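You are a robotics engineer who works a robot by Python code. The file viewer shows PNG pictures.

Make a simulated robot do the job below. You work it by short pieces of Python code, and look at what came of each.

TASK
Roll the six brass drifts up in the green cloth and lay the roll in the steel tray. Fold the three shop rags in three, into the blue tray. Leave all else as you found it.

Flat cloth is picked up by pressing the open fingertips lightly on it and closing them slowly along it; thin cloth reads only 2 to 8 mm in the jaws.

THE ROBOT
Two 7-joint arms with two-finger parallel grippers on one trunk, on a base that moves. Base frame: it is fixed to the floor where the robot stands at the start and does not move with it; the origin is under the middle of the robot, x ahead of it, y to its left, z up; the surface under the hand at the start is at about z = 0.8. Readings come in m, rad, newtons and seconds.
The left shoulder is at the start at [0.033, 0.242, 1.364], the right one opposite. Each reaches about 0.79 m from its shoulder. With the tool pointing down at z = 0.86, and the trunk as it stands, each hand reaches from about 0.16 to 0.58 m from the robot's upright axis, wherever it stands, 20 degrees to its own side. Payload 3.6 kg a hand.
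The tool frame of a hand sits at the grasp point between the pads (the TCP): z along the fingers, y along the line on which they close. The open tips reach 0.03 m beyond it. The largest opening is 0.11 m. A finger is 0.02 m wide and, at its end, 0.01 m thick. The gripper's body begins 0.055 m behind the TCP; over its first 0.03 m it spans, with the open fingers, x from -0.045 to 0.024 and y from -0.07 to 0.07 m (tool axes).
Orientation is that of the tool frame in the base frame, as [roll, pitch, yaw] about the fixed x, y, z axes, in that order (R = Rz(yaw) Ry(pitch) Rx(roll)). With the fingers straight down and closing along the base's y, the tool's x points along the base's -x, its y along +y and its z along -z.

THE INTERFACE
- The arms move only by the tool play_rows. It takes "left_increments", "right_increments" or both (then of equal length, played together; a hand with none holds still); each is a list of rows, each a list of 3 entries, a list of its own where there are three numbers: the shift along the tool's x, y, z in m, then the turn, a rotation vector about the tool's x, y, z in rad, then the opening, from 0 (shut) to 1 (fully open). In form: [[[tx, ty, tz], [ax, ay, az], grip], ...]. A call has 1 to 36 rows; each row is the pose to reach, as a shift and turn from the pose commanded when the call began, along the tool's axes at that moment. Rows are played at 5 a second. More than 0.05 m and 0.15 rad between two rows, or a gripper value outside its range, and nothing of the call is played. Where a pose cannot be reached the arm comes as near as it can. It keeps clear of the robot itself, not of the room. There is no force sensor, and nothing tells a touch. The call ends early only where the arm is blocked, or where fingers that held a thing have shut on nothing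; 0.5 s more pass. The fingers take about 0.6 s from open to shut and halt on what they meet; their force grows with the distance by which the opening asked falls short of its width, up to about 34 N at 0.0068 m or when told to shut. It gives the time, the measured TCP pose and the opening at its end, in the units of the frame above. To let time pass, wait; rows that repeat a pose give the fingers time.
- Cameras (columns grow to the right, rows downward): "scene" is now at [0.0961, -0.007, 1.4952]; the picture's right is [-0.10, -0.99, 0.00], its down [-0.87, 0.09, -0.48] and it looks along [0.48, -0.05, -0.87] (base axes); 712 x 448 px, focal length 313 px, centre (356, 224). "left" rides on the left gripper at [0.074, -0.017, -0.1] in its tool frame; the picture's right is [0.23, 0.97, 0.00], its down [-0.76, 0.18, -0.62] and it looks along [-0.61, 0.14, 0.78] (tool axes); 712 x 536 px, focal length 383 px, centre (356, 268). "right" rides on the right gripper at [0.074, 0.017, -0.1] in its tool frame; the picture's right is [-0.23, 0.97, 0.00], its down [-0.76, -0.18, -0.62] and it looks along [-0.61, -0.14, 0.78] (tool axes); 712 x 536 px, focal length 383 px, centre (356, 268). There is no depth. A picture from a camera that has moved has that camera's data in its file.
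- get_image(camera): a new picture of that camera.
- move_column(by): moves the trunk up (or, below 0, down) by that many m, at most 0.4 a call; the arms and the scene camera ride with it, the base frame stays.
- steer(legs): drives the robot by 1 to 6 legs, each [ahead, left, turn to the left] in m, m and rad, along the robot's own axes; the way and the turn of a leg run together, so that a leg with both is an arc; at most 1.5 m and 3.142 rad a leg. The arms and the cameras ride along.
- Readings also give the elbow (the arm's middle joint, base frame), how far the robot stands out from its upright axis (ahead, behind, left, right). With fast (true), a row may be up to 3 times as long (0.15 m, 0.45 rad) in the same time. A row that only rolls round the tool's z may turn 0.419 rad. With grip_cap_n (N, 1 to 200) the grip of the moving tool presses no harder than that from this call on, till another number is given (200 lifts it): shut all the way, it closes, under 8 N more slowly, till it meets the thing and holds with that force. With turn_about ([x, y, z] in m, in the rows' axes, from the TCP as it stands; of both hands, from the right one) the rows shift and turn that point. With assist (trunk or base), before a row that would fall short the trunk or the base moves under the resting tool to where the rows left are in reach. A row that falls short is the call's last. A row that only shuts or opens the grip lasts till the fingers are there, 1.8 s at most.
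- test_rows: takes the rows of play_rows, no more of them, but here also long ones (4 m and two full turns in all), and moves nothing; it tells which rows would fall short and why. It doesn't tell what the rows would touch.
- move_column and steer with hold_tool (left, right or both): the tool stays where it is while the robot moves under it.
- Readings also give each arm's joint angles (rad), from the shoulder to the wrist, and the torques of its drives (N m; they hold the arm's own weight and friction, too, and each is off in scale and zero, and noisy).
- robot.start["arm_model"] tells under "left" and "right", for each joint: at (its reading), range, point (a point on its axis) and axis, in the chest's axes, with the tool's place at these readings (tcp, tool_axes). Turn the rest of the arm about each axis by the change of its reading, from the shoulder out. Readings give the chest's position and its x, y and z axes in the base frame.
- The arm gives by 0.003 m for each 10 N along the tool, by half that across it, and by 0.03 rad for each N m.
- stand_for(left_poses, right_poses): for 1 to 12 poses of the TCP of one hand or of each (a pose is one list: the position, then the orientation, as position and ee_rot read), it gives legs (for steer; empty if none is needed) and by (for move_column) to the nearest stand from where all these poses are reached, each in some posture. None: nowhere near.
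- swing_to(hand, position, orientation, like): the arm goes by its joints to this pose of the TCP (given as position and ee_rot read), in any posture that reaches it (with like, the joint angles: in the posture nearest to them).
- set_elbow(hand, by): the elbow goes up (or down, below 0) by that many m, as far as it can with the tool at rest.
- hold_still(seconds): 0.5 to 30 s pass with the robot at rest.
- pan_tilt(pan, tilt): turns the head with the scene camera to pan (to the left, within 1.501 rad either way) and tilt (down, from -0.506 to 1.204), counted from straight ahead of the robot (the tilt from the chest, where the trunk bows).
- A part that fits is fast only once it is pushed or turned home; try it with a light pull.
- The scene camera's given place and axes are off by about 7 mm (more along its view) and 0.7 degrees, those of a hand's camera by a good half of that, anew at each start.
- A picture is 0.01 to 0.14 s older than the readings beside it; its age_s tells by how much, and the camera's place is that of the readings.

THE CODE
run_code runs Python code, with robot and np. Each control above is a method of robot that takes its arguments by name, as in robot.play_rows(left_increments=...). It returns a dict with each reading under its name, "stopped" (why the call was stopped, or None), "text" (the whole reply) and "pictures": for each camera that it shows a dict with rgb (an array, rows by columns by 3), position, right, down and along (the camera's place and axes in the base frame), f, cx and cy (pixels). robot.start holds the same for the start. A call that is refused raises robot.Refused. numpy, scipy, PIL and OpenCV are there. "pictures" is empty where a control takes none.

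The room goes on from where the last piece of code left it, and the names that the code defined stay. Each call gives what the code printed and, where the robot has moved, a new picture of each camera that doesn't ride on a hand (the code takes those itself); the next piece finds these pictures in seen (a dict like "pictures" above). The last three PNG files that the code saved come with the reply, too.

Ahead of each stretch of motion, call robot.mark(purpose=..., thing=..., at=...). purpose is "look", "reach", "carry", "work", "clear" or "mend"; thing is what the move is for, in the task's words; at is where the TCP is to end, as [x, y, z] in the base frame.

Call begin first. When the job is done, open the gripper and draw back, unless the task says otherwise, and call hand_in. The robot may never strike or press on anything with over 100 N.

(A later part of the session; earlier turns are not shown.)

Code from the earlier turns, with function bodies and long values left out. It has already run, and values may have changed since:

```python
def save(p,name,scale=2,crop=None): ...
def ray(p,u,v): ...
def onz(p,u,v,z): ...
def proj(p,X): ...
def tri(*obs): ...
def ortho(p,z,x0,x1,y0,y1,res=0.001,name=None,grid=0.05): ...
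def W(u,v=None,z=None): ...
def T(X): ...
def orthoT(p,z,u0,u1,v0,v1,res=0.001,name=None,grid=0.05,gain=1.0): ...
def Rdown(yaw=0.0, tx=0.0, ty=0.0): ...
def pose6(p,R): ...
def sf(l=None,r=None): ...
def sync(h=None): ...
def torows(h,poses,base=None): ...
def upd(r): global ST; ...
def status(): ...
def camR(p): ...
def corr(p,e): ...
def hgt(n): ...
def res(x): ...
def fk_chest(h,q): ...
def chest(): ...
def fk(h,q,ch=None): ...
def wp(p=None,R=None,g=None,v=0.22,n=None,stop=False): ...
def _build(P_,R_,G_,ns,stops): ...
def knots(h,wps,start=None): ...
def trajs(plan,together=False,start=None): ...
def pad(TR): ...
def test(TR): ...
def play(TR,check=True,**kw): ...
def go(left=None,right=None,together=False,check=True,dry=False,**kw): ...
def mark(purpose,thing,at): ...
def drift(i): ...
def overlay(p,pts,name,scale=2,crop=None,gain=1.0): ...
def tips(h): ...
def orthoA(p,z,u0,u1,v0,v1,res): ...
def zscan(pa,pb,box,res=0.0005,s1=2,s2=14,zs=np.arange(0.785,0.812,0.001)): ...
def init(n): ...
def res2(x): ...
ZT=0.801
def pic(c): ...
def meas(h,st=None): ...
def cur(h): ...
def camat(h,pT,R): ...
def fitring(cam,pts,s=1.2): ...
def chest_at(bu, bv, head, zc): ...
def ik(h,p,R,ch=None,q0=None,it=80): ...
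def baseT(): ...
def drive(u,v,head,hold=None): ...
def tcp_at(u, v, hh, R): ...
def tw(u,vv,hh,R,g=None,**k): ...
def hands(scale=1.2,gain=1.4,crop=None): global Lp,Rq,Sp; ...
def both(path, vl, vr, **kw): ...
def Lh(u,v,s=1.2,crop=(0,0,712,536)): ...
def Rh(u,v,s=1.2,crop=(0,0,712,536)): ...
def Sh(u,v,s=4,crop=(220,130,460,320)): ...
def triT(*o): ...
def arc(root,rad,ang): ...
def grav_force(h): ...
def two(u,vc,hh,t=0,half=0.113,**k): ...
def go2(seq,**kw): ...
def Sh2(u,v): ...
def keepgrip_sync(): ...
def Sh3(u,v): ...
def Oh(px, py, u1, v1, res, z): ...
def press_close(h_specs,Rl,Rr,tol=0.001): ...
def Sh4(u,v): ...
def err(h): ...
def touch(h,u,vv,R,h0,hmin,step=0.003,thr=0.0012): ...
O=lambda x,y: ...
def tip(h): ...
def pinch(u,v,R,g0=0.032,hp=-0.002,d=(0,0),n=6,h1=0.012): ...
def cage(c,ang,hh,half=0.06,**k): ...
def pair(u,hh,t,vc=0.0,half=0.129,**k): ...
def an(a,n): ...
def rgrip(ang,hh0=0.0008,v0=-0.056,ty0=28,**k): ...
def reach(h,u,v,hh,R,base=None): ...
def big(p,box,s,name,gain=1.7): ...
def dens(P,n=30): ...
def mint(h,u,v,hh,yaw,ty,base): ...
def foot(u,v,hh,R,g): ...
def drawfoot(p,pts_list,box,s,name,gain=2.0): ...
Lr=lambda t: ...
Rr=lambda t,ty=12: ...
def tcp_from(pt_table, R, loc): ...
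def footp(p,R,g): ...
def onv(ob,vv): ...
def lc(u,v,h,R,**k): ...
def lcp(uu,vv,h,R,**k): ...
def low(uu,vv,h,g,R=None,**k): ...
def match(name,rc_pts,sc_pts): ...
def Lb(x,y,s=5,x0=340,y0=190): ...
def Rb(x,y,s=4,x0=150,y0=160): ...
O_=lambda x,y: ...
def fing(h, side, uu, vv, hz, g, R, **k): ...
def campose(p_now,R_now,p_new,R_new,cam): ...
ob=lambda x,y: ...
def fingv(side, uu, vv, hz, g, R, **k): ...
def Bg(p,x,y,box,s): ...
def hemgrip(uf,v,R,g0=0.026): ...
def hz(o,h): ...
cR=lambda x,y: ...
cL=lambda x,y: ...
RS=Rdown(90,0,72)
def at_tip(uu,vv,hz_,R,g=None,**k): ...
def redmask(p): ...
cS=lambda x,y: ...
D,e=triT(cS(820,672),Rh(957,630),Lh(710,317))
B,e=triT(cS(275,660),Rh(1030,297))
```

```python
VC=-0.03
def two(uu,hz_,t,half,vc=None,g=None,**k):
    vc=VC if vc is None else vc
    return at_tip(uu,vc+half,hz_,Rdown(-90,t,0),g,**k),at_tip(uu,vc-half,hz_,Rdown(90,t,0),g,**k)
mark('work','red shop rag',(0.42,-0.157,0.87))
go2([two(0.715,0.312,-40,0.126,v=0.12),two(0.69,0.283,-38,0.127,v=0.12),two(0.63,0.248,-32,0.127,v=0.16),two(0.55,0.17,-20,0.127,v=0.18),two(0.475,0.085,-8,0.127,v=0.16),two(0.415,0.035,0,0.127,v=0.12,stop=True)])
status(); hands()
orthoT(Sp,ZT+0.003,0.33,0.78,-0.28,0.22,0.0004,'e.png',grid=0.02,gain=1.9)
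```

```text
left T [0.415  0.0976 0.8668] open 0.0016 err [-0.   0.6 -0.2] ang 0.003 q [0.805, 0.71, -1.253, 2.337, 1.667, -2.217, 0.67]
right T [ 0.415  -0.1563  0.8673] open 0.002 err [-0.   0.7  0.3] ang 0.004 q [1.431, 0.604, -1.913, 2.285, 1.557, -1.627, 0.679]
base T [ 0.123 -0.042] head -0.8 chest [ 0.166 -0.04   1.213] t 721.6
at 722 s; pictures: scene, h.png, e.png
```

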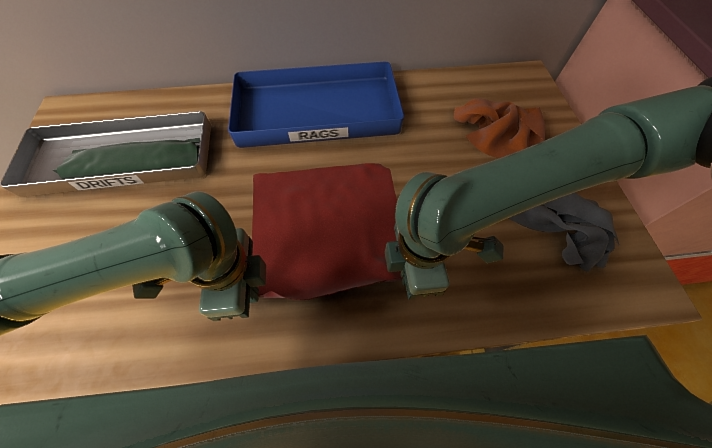

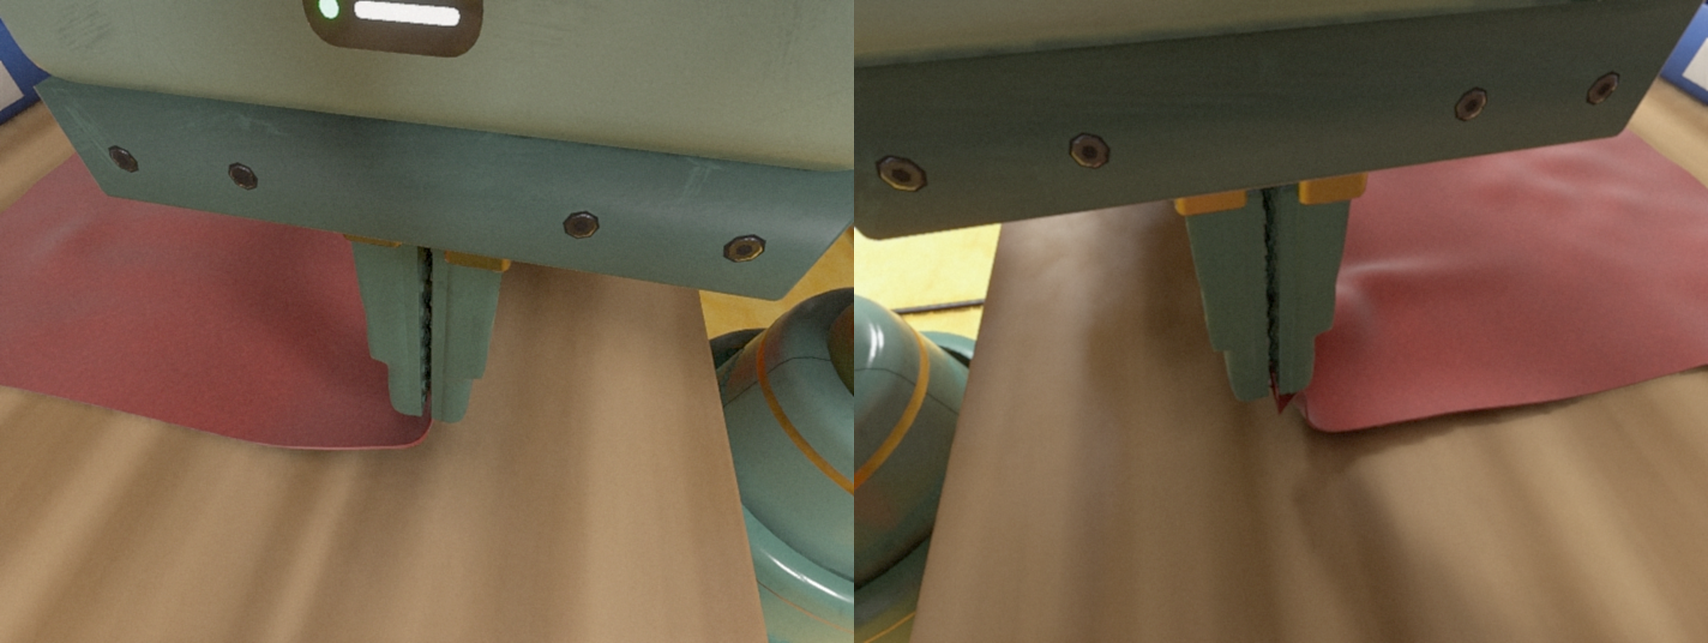

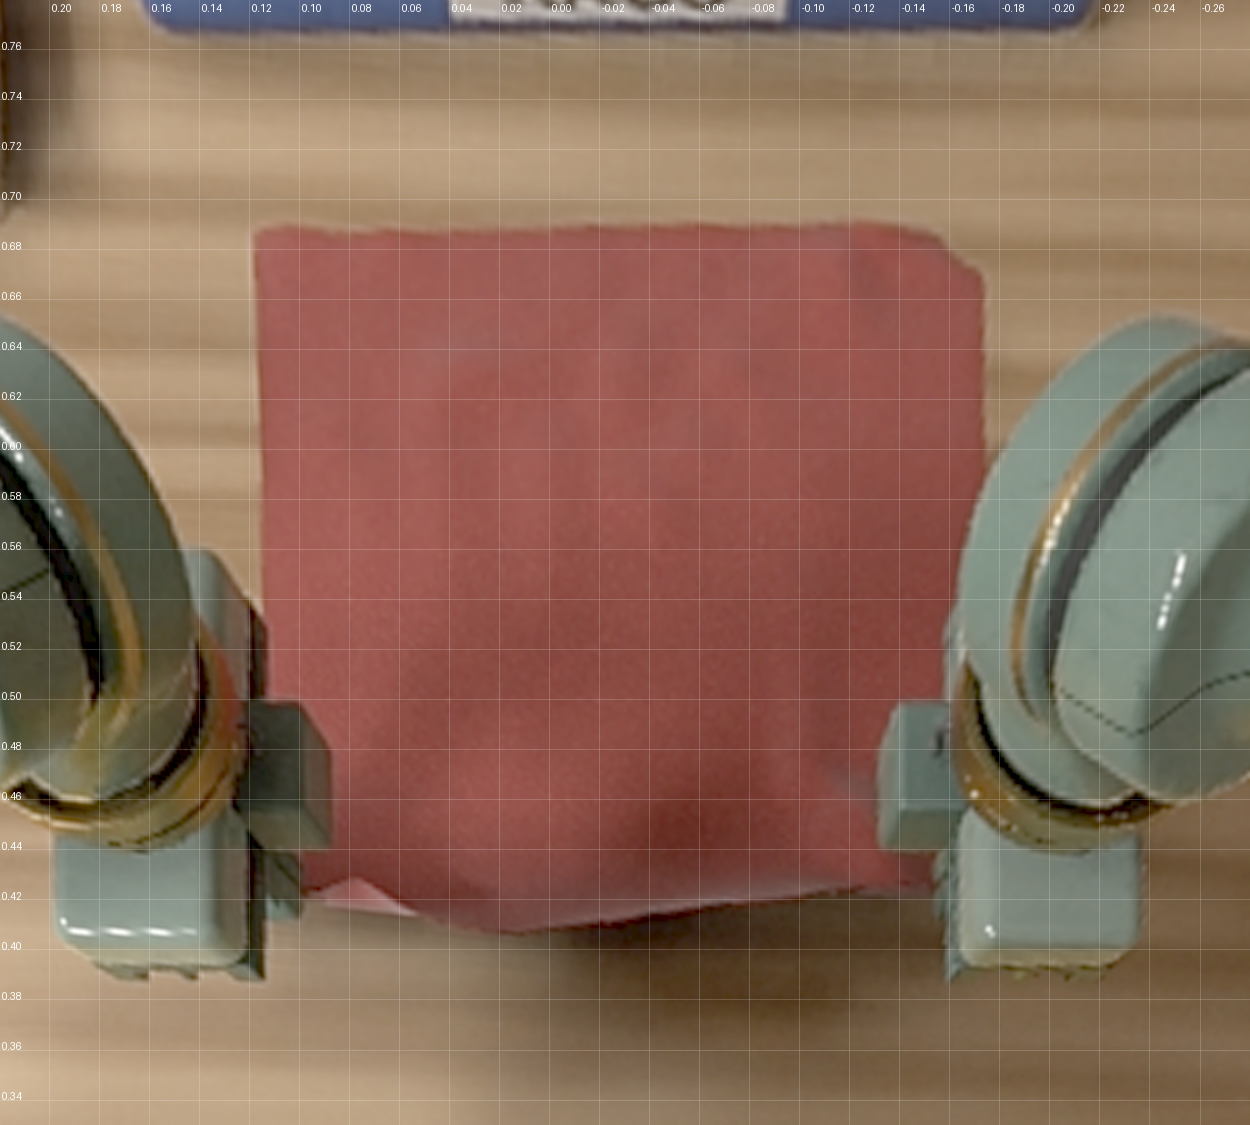

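```python
mark('work','red shop rag',(0.585,-0.165,0.84))
go2([two(0.432,0.066,4,0.133,v=0.12),two(0.485,0.082,12,0.135,v=0.14),two(0.54,0.06,22,0.135,v=0.14),two(0.571,0.026,30,0.135,v=0.1),two(0.574,0.013,30,0.135,n=2,stop=True)])
status(); hands()
orthoT(Sp,ZT+0.005,0.40,0.74,-0.24,0.18,0.0004,'e.png',grid=0.02,gain=1.9)
```

```text
left T [0.589  0.1054 0.8419] open 0.0016 err [-0.   0.4  1. ] ang 0.01 q [1.091, 0.328, -1.141, 1.108, 2.236, -2.405, 0.079]
right T [ 0.5898 -0.1629  0.8418] open 0.002 err [0.8 2.1 0.8] ang 0.005 q [1.395, 0.258, -1.761, 1.007, 2.443, -1.92, -0.232]
base T [ 0.123 -0.042] head -0.8 chest [ 0.167 -0.04   1.213] t 724.7
at 725 s; pictures: scene, h.png, e.png
```

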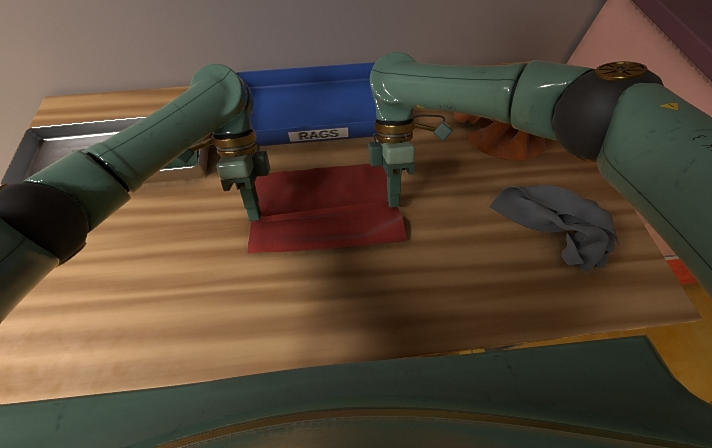

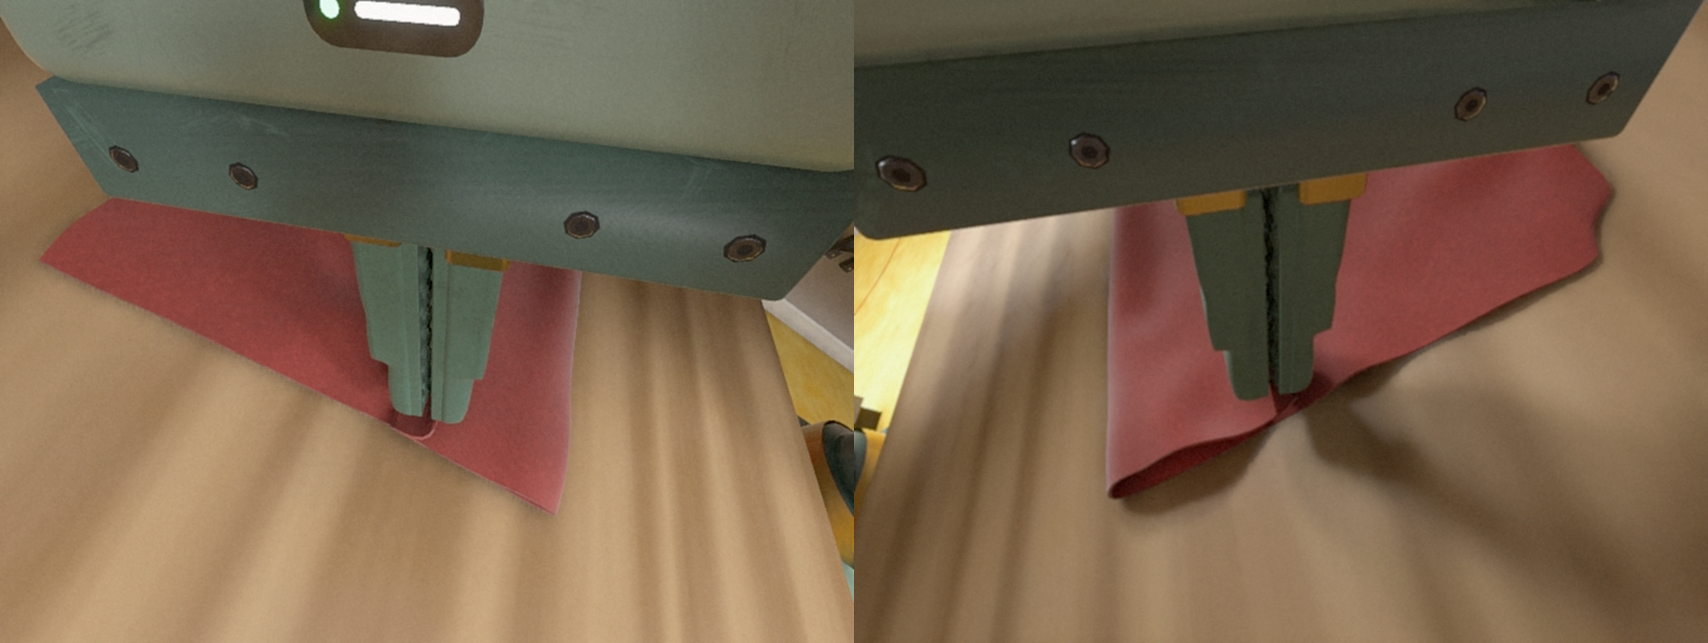

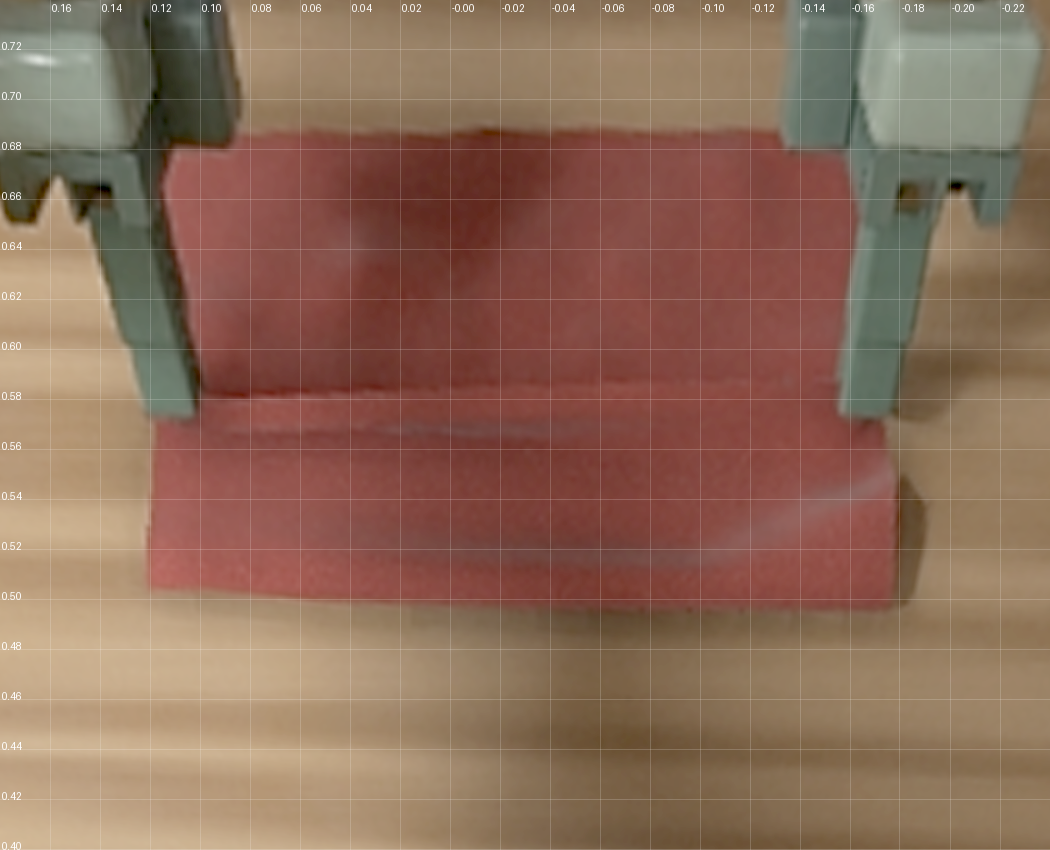

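```python
mark('reach','red shop rag',(0.68,-0.147,0.832))
RL=Rdown(-90,0,0); RR=Rdown(90,0,0)
go2([two(0.569,0.011,30,0.135,n=1,stop=True),two(0.561,0.016,30,0.135,g=0.02,n=2),two(0.59,0.04,24,0.135,g=0.028,v=0.15),
     (tw(0.65,0.104,0.04,Rdown(-90,8,0),v=0.18),tw(0.65,-0.152,0.04,Rdown(90,8,0),v=0.18)),
     (tw(0.679,0.104,0.02,RL,v=0.12,stop=True),tw(0.681,-0.147,0.02,RR,v=0.12,stop=True))])
status(); hands()
drawfoot(Lp,[(foot(0.679,0.104,0.0,RL,0.028),(255,0,255))],(150,180,560,450),3,'c.png')
drawfoot(Rq,[(foot(0.681,-0.147,0.0,RR,0.028),(255,0,255))],(150,180,560,450),3,'d.png')
orthoT(Sp,ZT+0.005,0.40,0.74,-0.24,0.18,0.0004,'e.png',grid=0.02,gain=1.9)
```

```text
left T [0.6792 0.1049 0.8525] open 0.0277 err [0.2 0.9 0.5] ang 0.002 q [1.038, 0.318, -0.953, 1.22, 1.543, -2.035, -0.206]
right T [ 0.6815 -0.1464  0.8521] open 0.0281 err [0.5 0.6 0.1] ang 0.001 q [1.429, 0.267, -1.691, 1.098, 1.869, -1.531, -0.265]
base T [ 0.123 -0.042] head -0.8 chest [ 0.167 -0.04   1.213] t 727.0
at 727 s; pictures: scene, c.png, d.png, e.png
```

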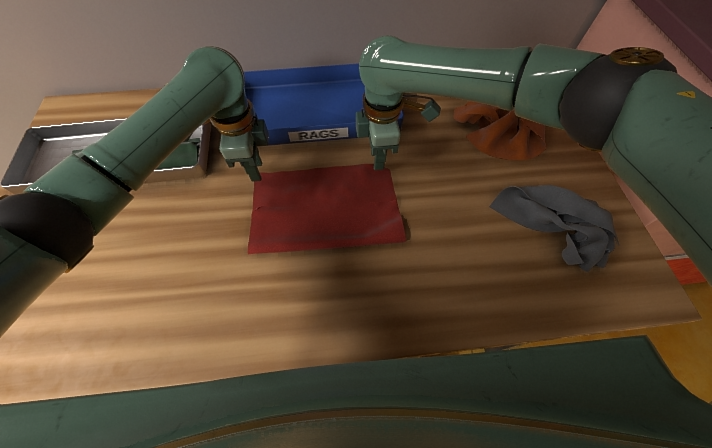

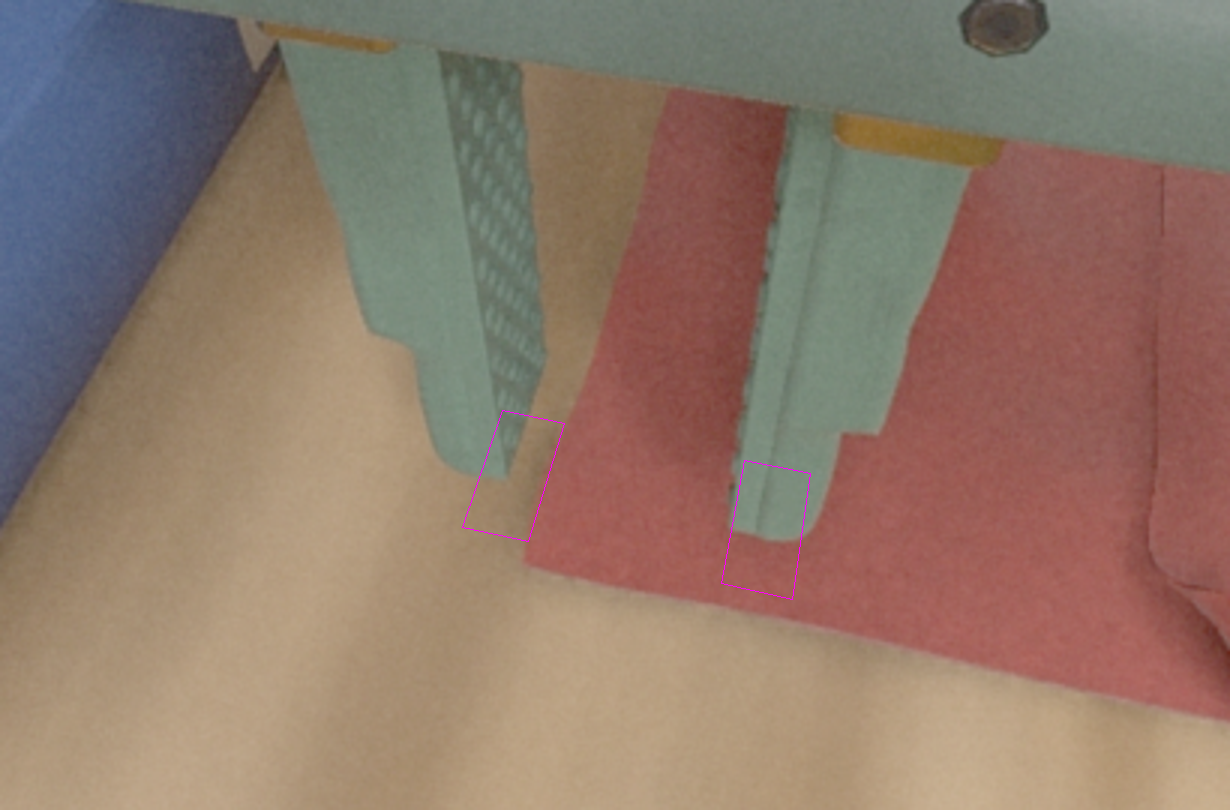

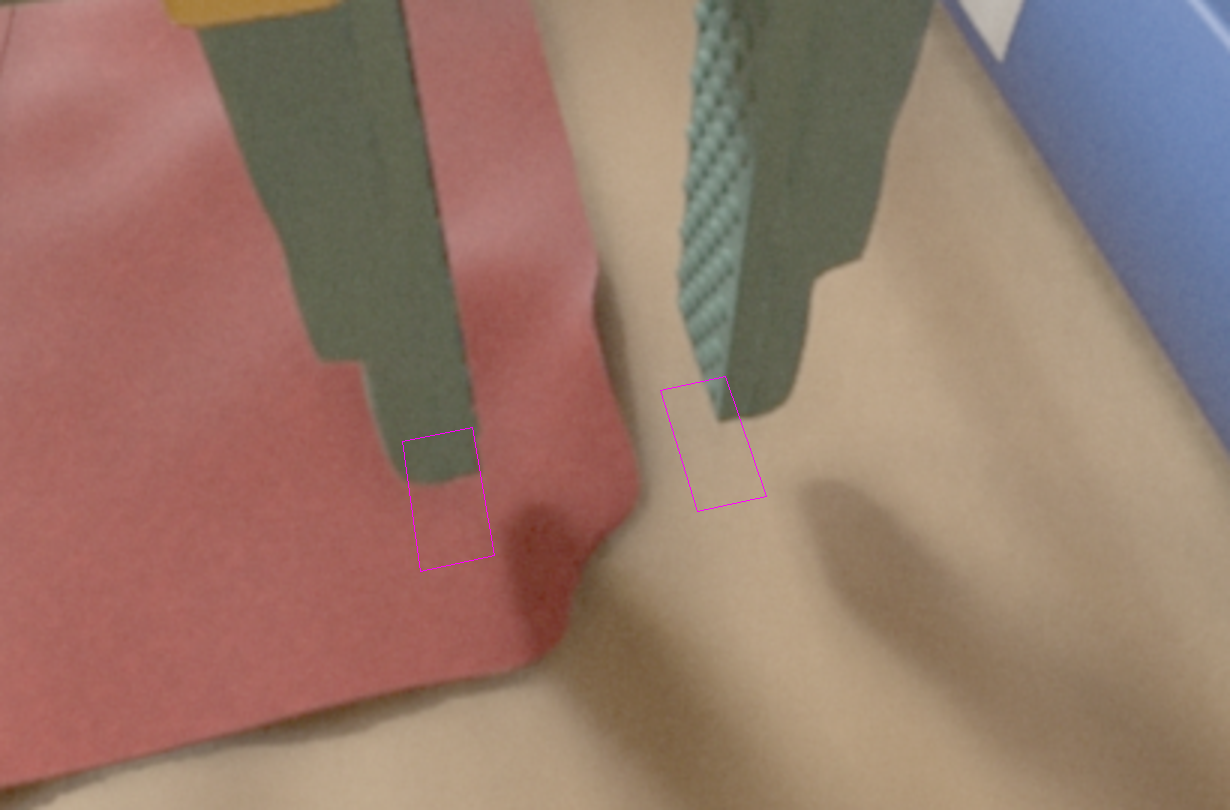

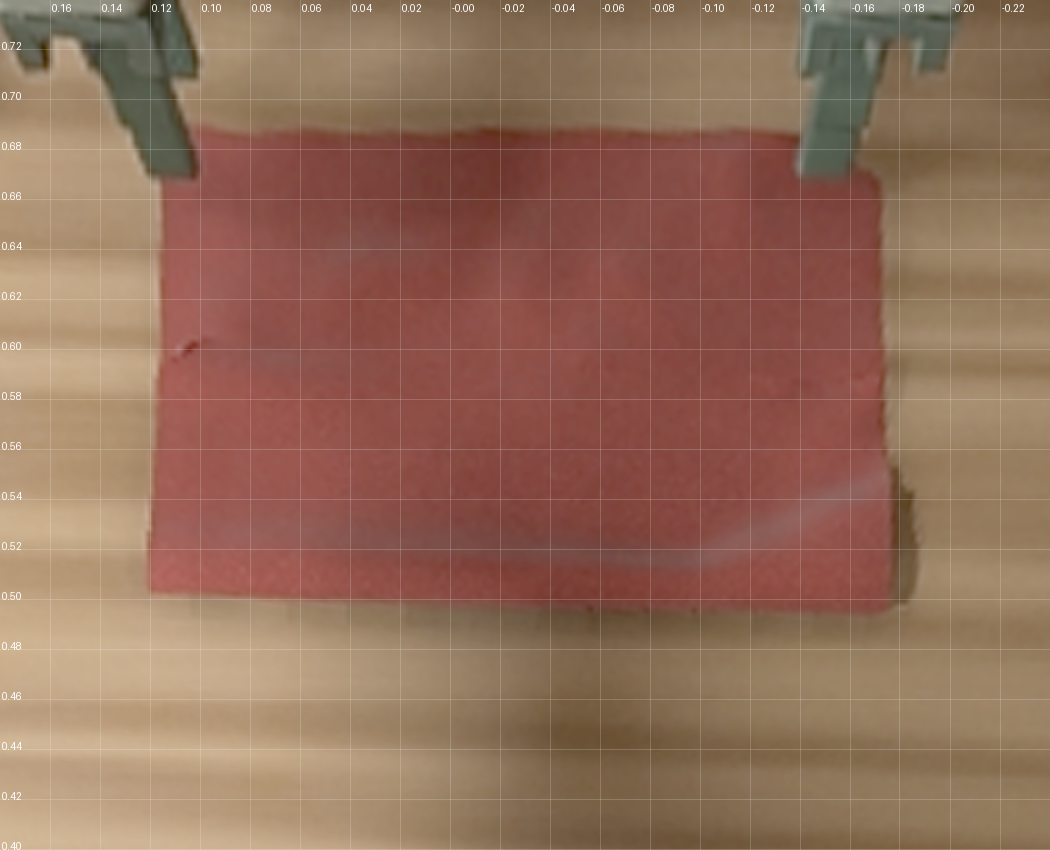

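```python
def pz(uu,vv,R,g0=0.028,hp=-0.0012,d=(0,0)):
    return [tw(uu,vv,hp,R,g=g0,n=3,stop=True),tw(uu+d[0],vv+d[1],hp,R,g=0.004,n=5),tw(uu+d[0],vv+d[1],hp+0.0005,R,g=0,n=2,stop=True)]
go(pz(0.687,0.104,RL,d=(-0.004,0)),pz(0.683,-0.146,RR,d=(-0.004,0)),together=True)
status(); hands()
orthoT(Sp,ZT+0.005,0.40,0.74,-0.24,0.18,0.0004,'e.png',grid=0.02,gain=1.9)
```

```text
left T [0.6826 0.1055 0.8323] open 0.0 err [-0.4  1.5  1. ] ang 0.007 q [1.019, 0.295, -0.955, 1.155, 1.475, -1.955, -0.276]
right T [ 0.6804 -0.1449  0.834 ] open 0.002 err [1.4 1.1 2.7] ang 0.003 q [1.393, 0.248, -1.689, 1.058, 1.833, -1.499, -0.291]
base T [ 0.123 -0.042] head -0.8 chest [ 0.166 -0.04   1.213] t 730.5
at 730 s; pictures: scene, h.png, e.png
```

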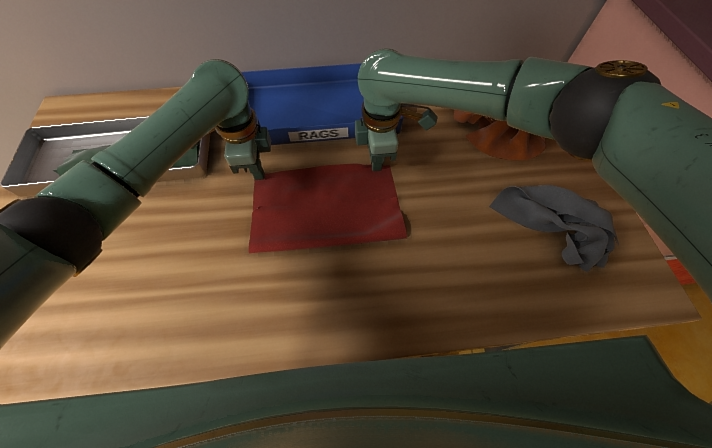

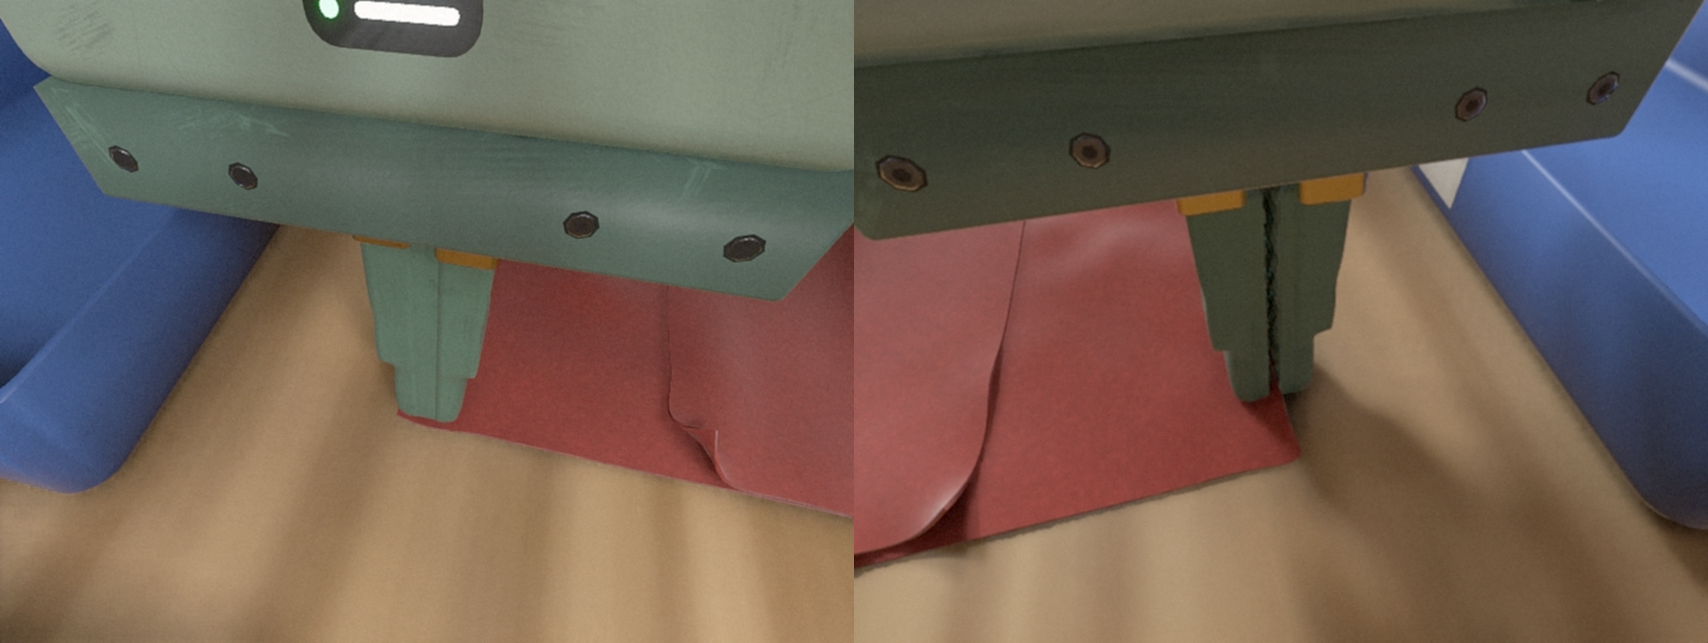

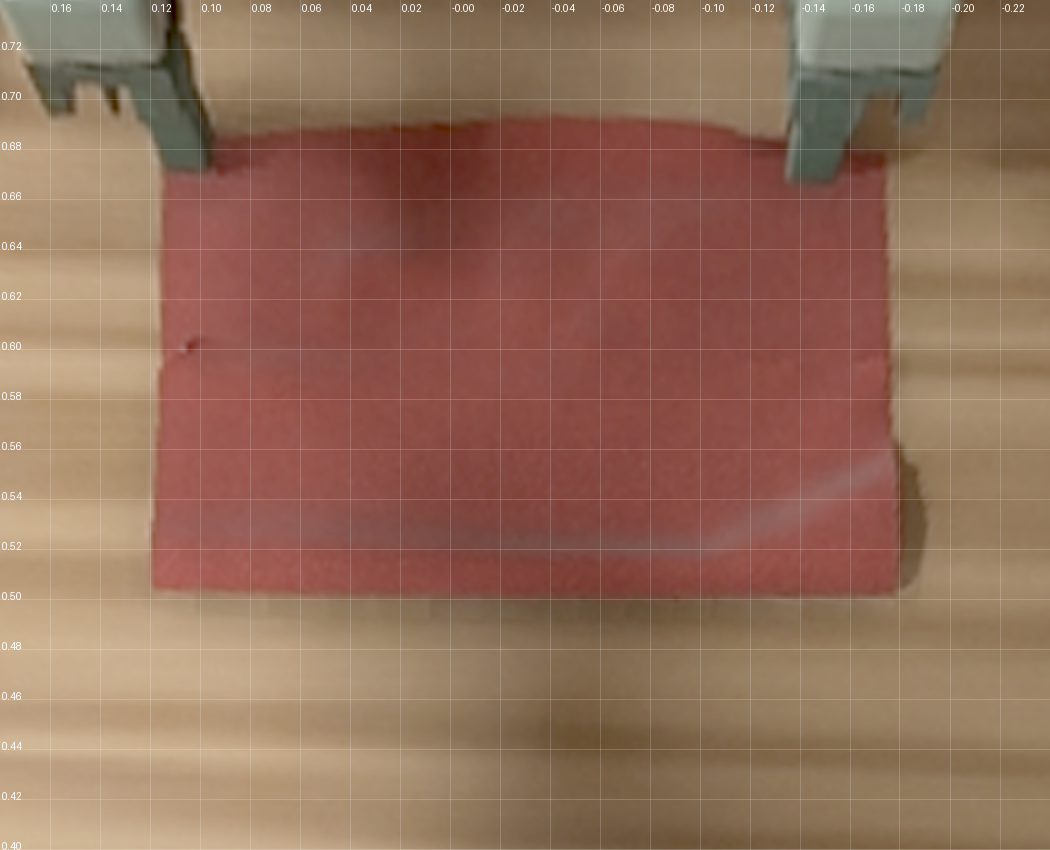

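```python
mark('mend','red shop rag',(0.678,0.104,0.832))
go(left=[tw(0.682,0.104,0.006,RL,g=0.0,n=1),tw(0.677,0.104,0.007,RL,g=0.032,n=2)]+pz(0.677,0.104,RL,g0=0.032,hp=-0.0022,d=(0,0)))
status(); hands()
orthoT(Sp,ZT+0.005,0.40,0.74,-0.24,0.18,0.0004,'e.png',grid=0.02,gain=1.9)
```

```text
left T [0.6767 0.1046 0.8322] open 0.0 err [-0.3  0.6  1.9] ang 0.005 q [1.009, 0.307, -0.958, 1.192, 1.484, -1.967, -0.258]
right T [ 0.6803 -0.145   0.834 ] open 0.002 err [1.3 1.  2.7] ang 0.004 q [1.393, 0.248, -1.689, 1.058, 1.833, -1.499, -0.291]
base T [ 0.123 -0.042] head -0.8 chest [ 0.166 -0.04   1.213] t 734.3
at 734 s; pictures: scene, h.png, e.png
```

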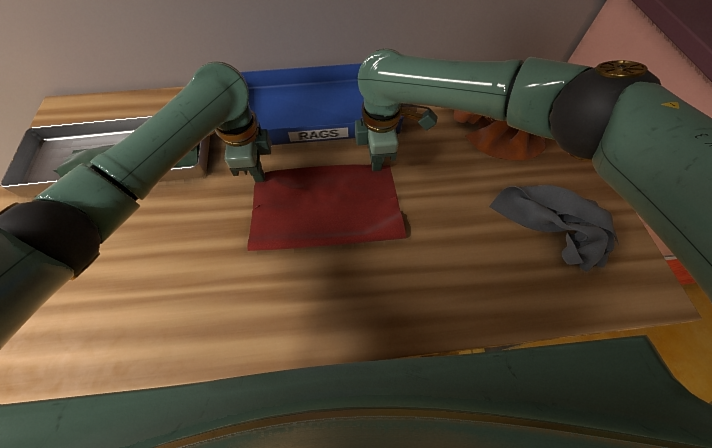

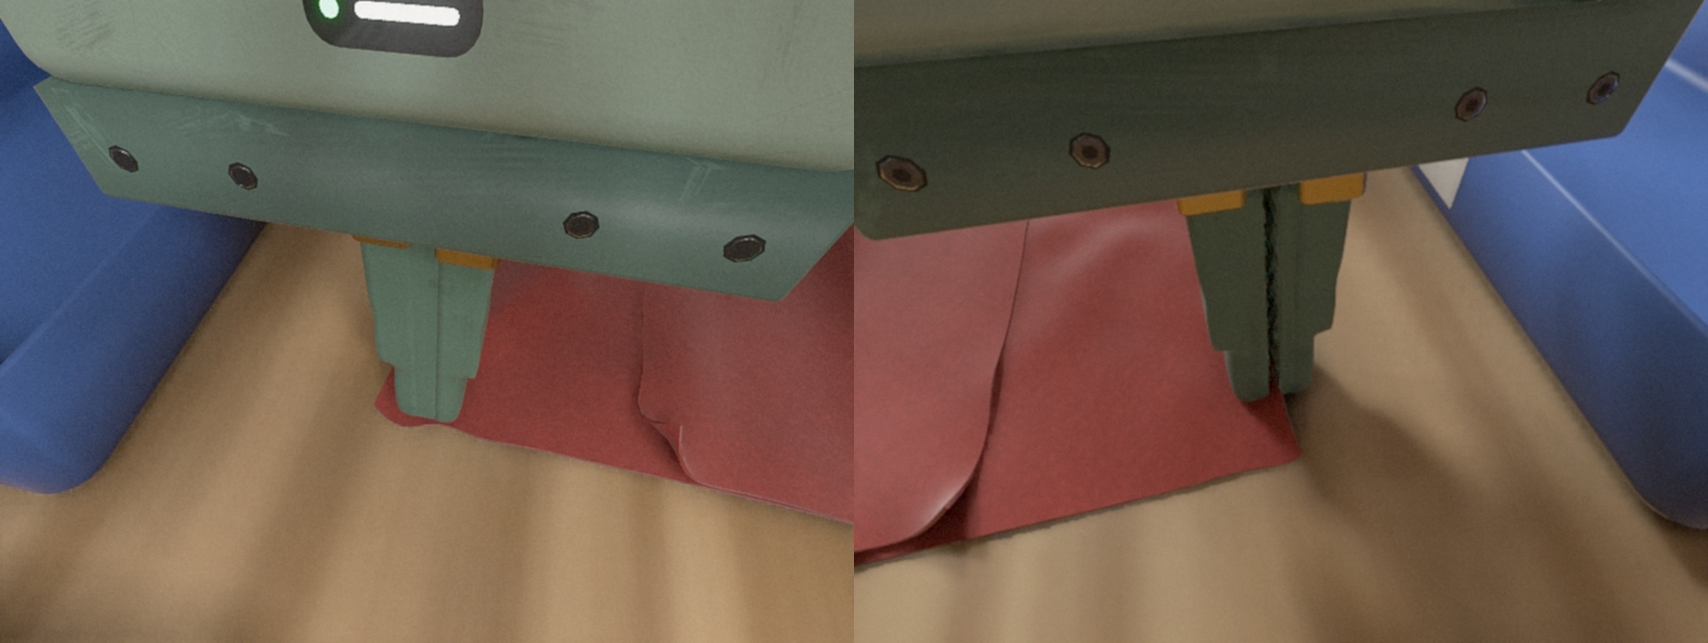

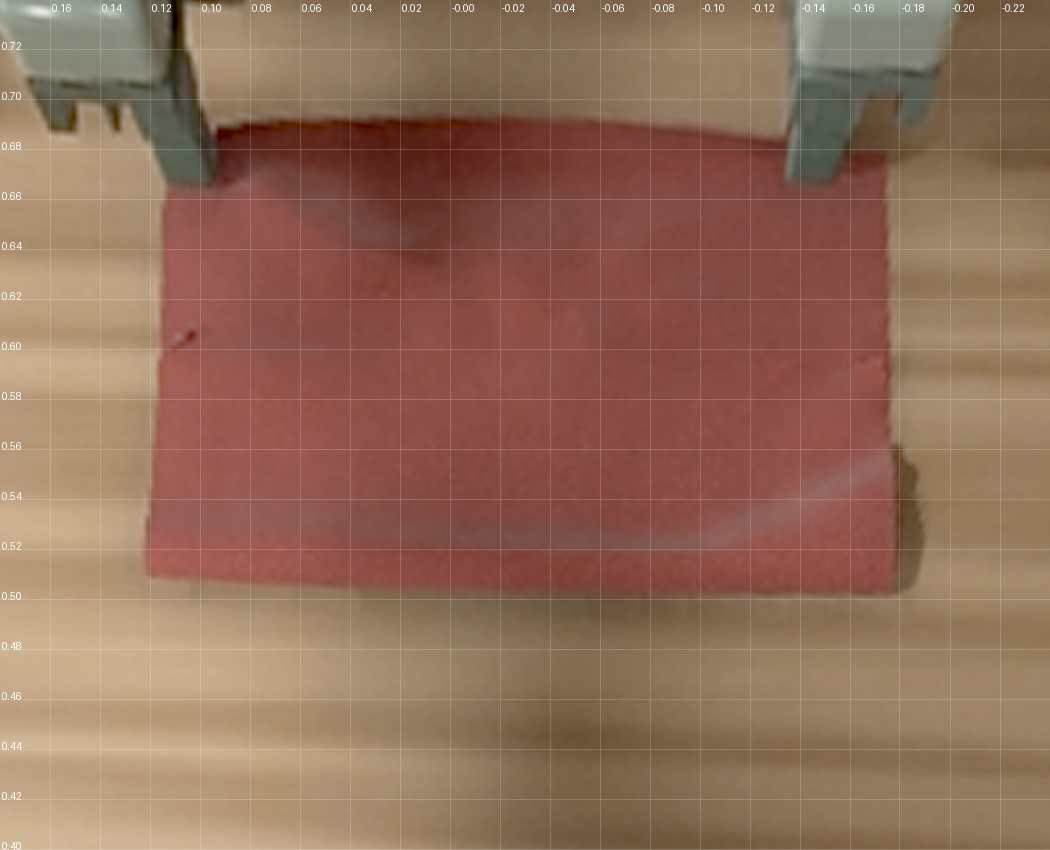

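```python
RL3=Rdown(-90,3.2,0)
go(left=[tw(0.677,0.104,0.006,RL,g=0.0,n=1),tw(0.681,0.102,0.008,RL3,g=0.036,n=2,stop=True)])
status(); hands()
drawfoot(Lp,[(foot(0.681,0.102,0.0,RL3,0.036),(255,0,255))],(150,180,560,450),3,'c.png')
```

```text
left T [0.682  0.1035 0.8403] open 0.0359 err [-0.7  1.5  0.4] ang 0.005 q [1.054, 0.269, -0.953, 1.101, 1.55, -2.03, -0.264]
right T [ 0.6804 -0.1449  0.834 ] open 0.002 err [1.4 1.1 2.7] ang 0.003 q [1.393, 0.248, -1.689, 1.058, 1.833, -1.499, -0.291]
base T [ 0.123 -0.042] head -0.8 chest [ 0.166 -0.04   1.213] t 735.3
at 735 s; pictures: scene, h.png, c.png
```

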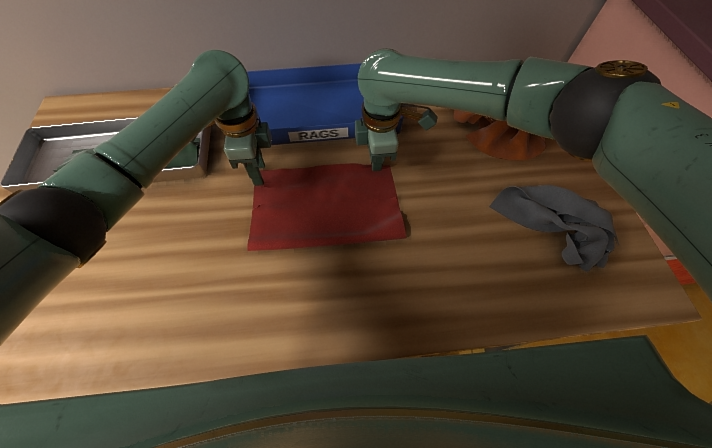

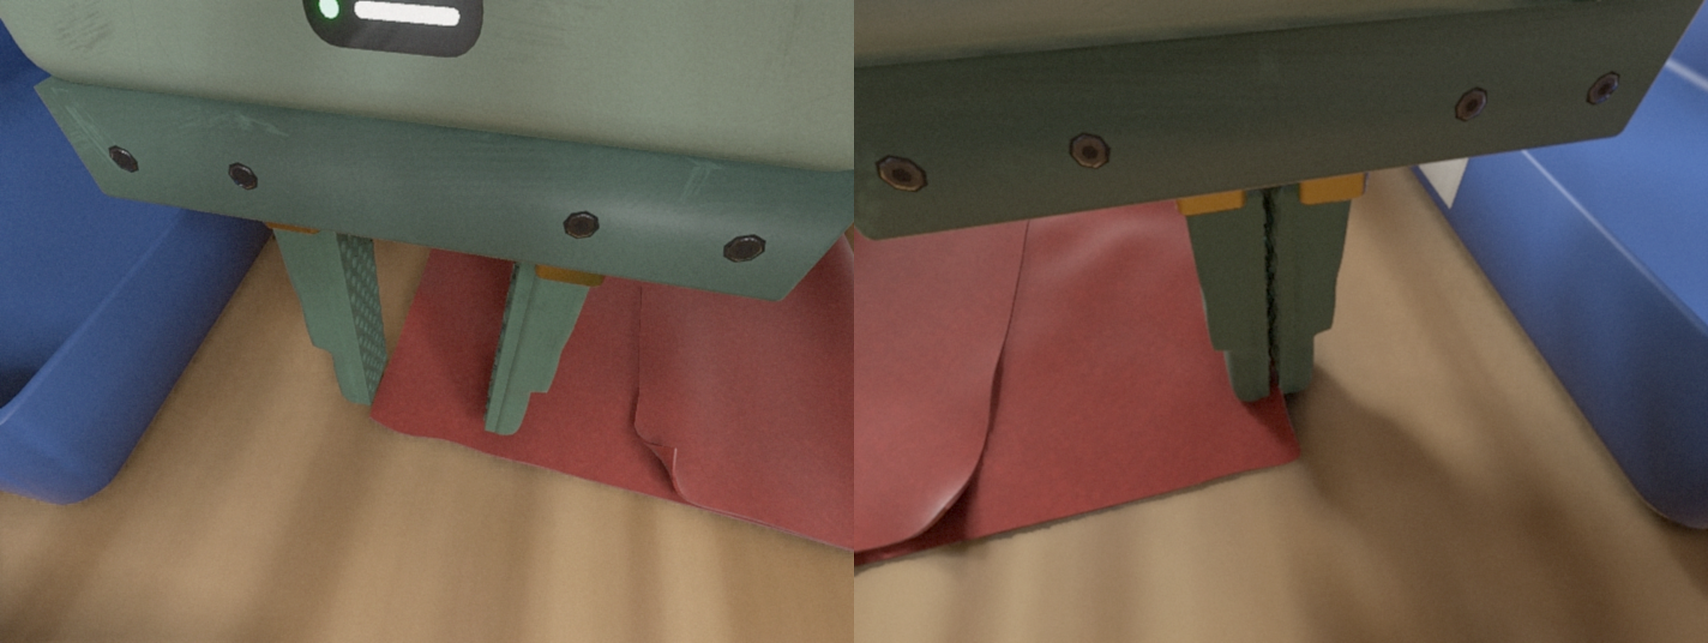

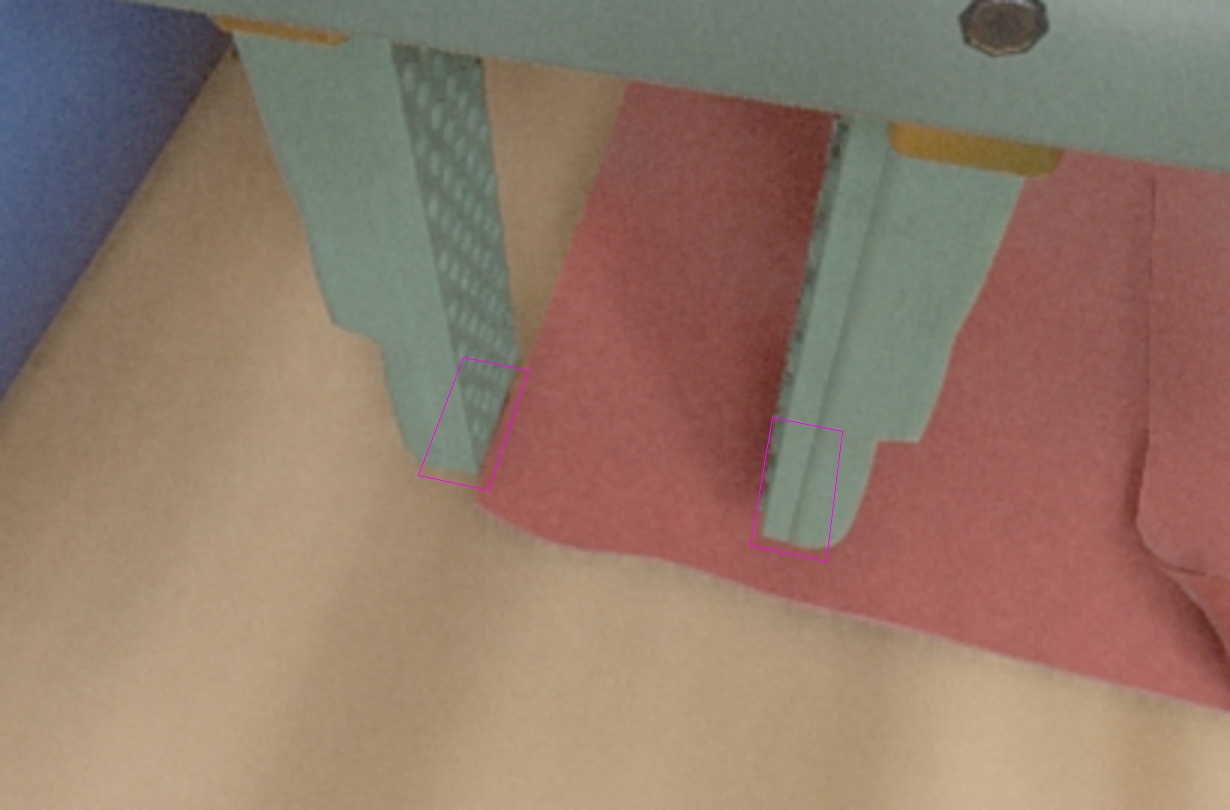

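```python
go(left=[tw(0.687,0.103,0.004,RL3,g=0.034,n=1),tw(0.687,0.103,-0.0015,RL3,n=2,stop=True),tw(0.683,0.103,-0.0018,RL3,g=0.004,n=7),tw(0.683,0.103,-0.001,RL3,g=0,n=2,stop=True)])
status(); hands()
orthoT(Sp,ZT+0.005,0.40,0.74,-0.24,0.18,0.0004,'e.png',grid=0.02,gain=1.9)
```

```text
left T [0.6848 0.104  0.8317] open 0.002 err [0.1 1.  0.8] ang 0.007 q [1.049, 0.258, -0.949, 1.063, 1.522, -1.99, -0.298]
right T [ 0.6804 -0.1449  0.834 ] open 0.002 err [1.4 1.1 2.7] ang 0.003 q [1.393, 0.248, -1.689, 1.058, 1.833, -1.499, -0.291]
base T [ 0.123 -0.042] head -0.8 chest [ 0.166 -0.04   1.213] t 739.5
at 739 s; pictures: scene, h.png, e.png
```

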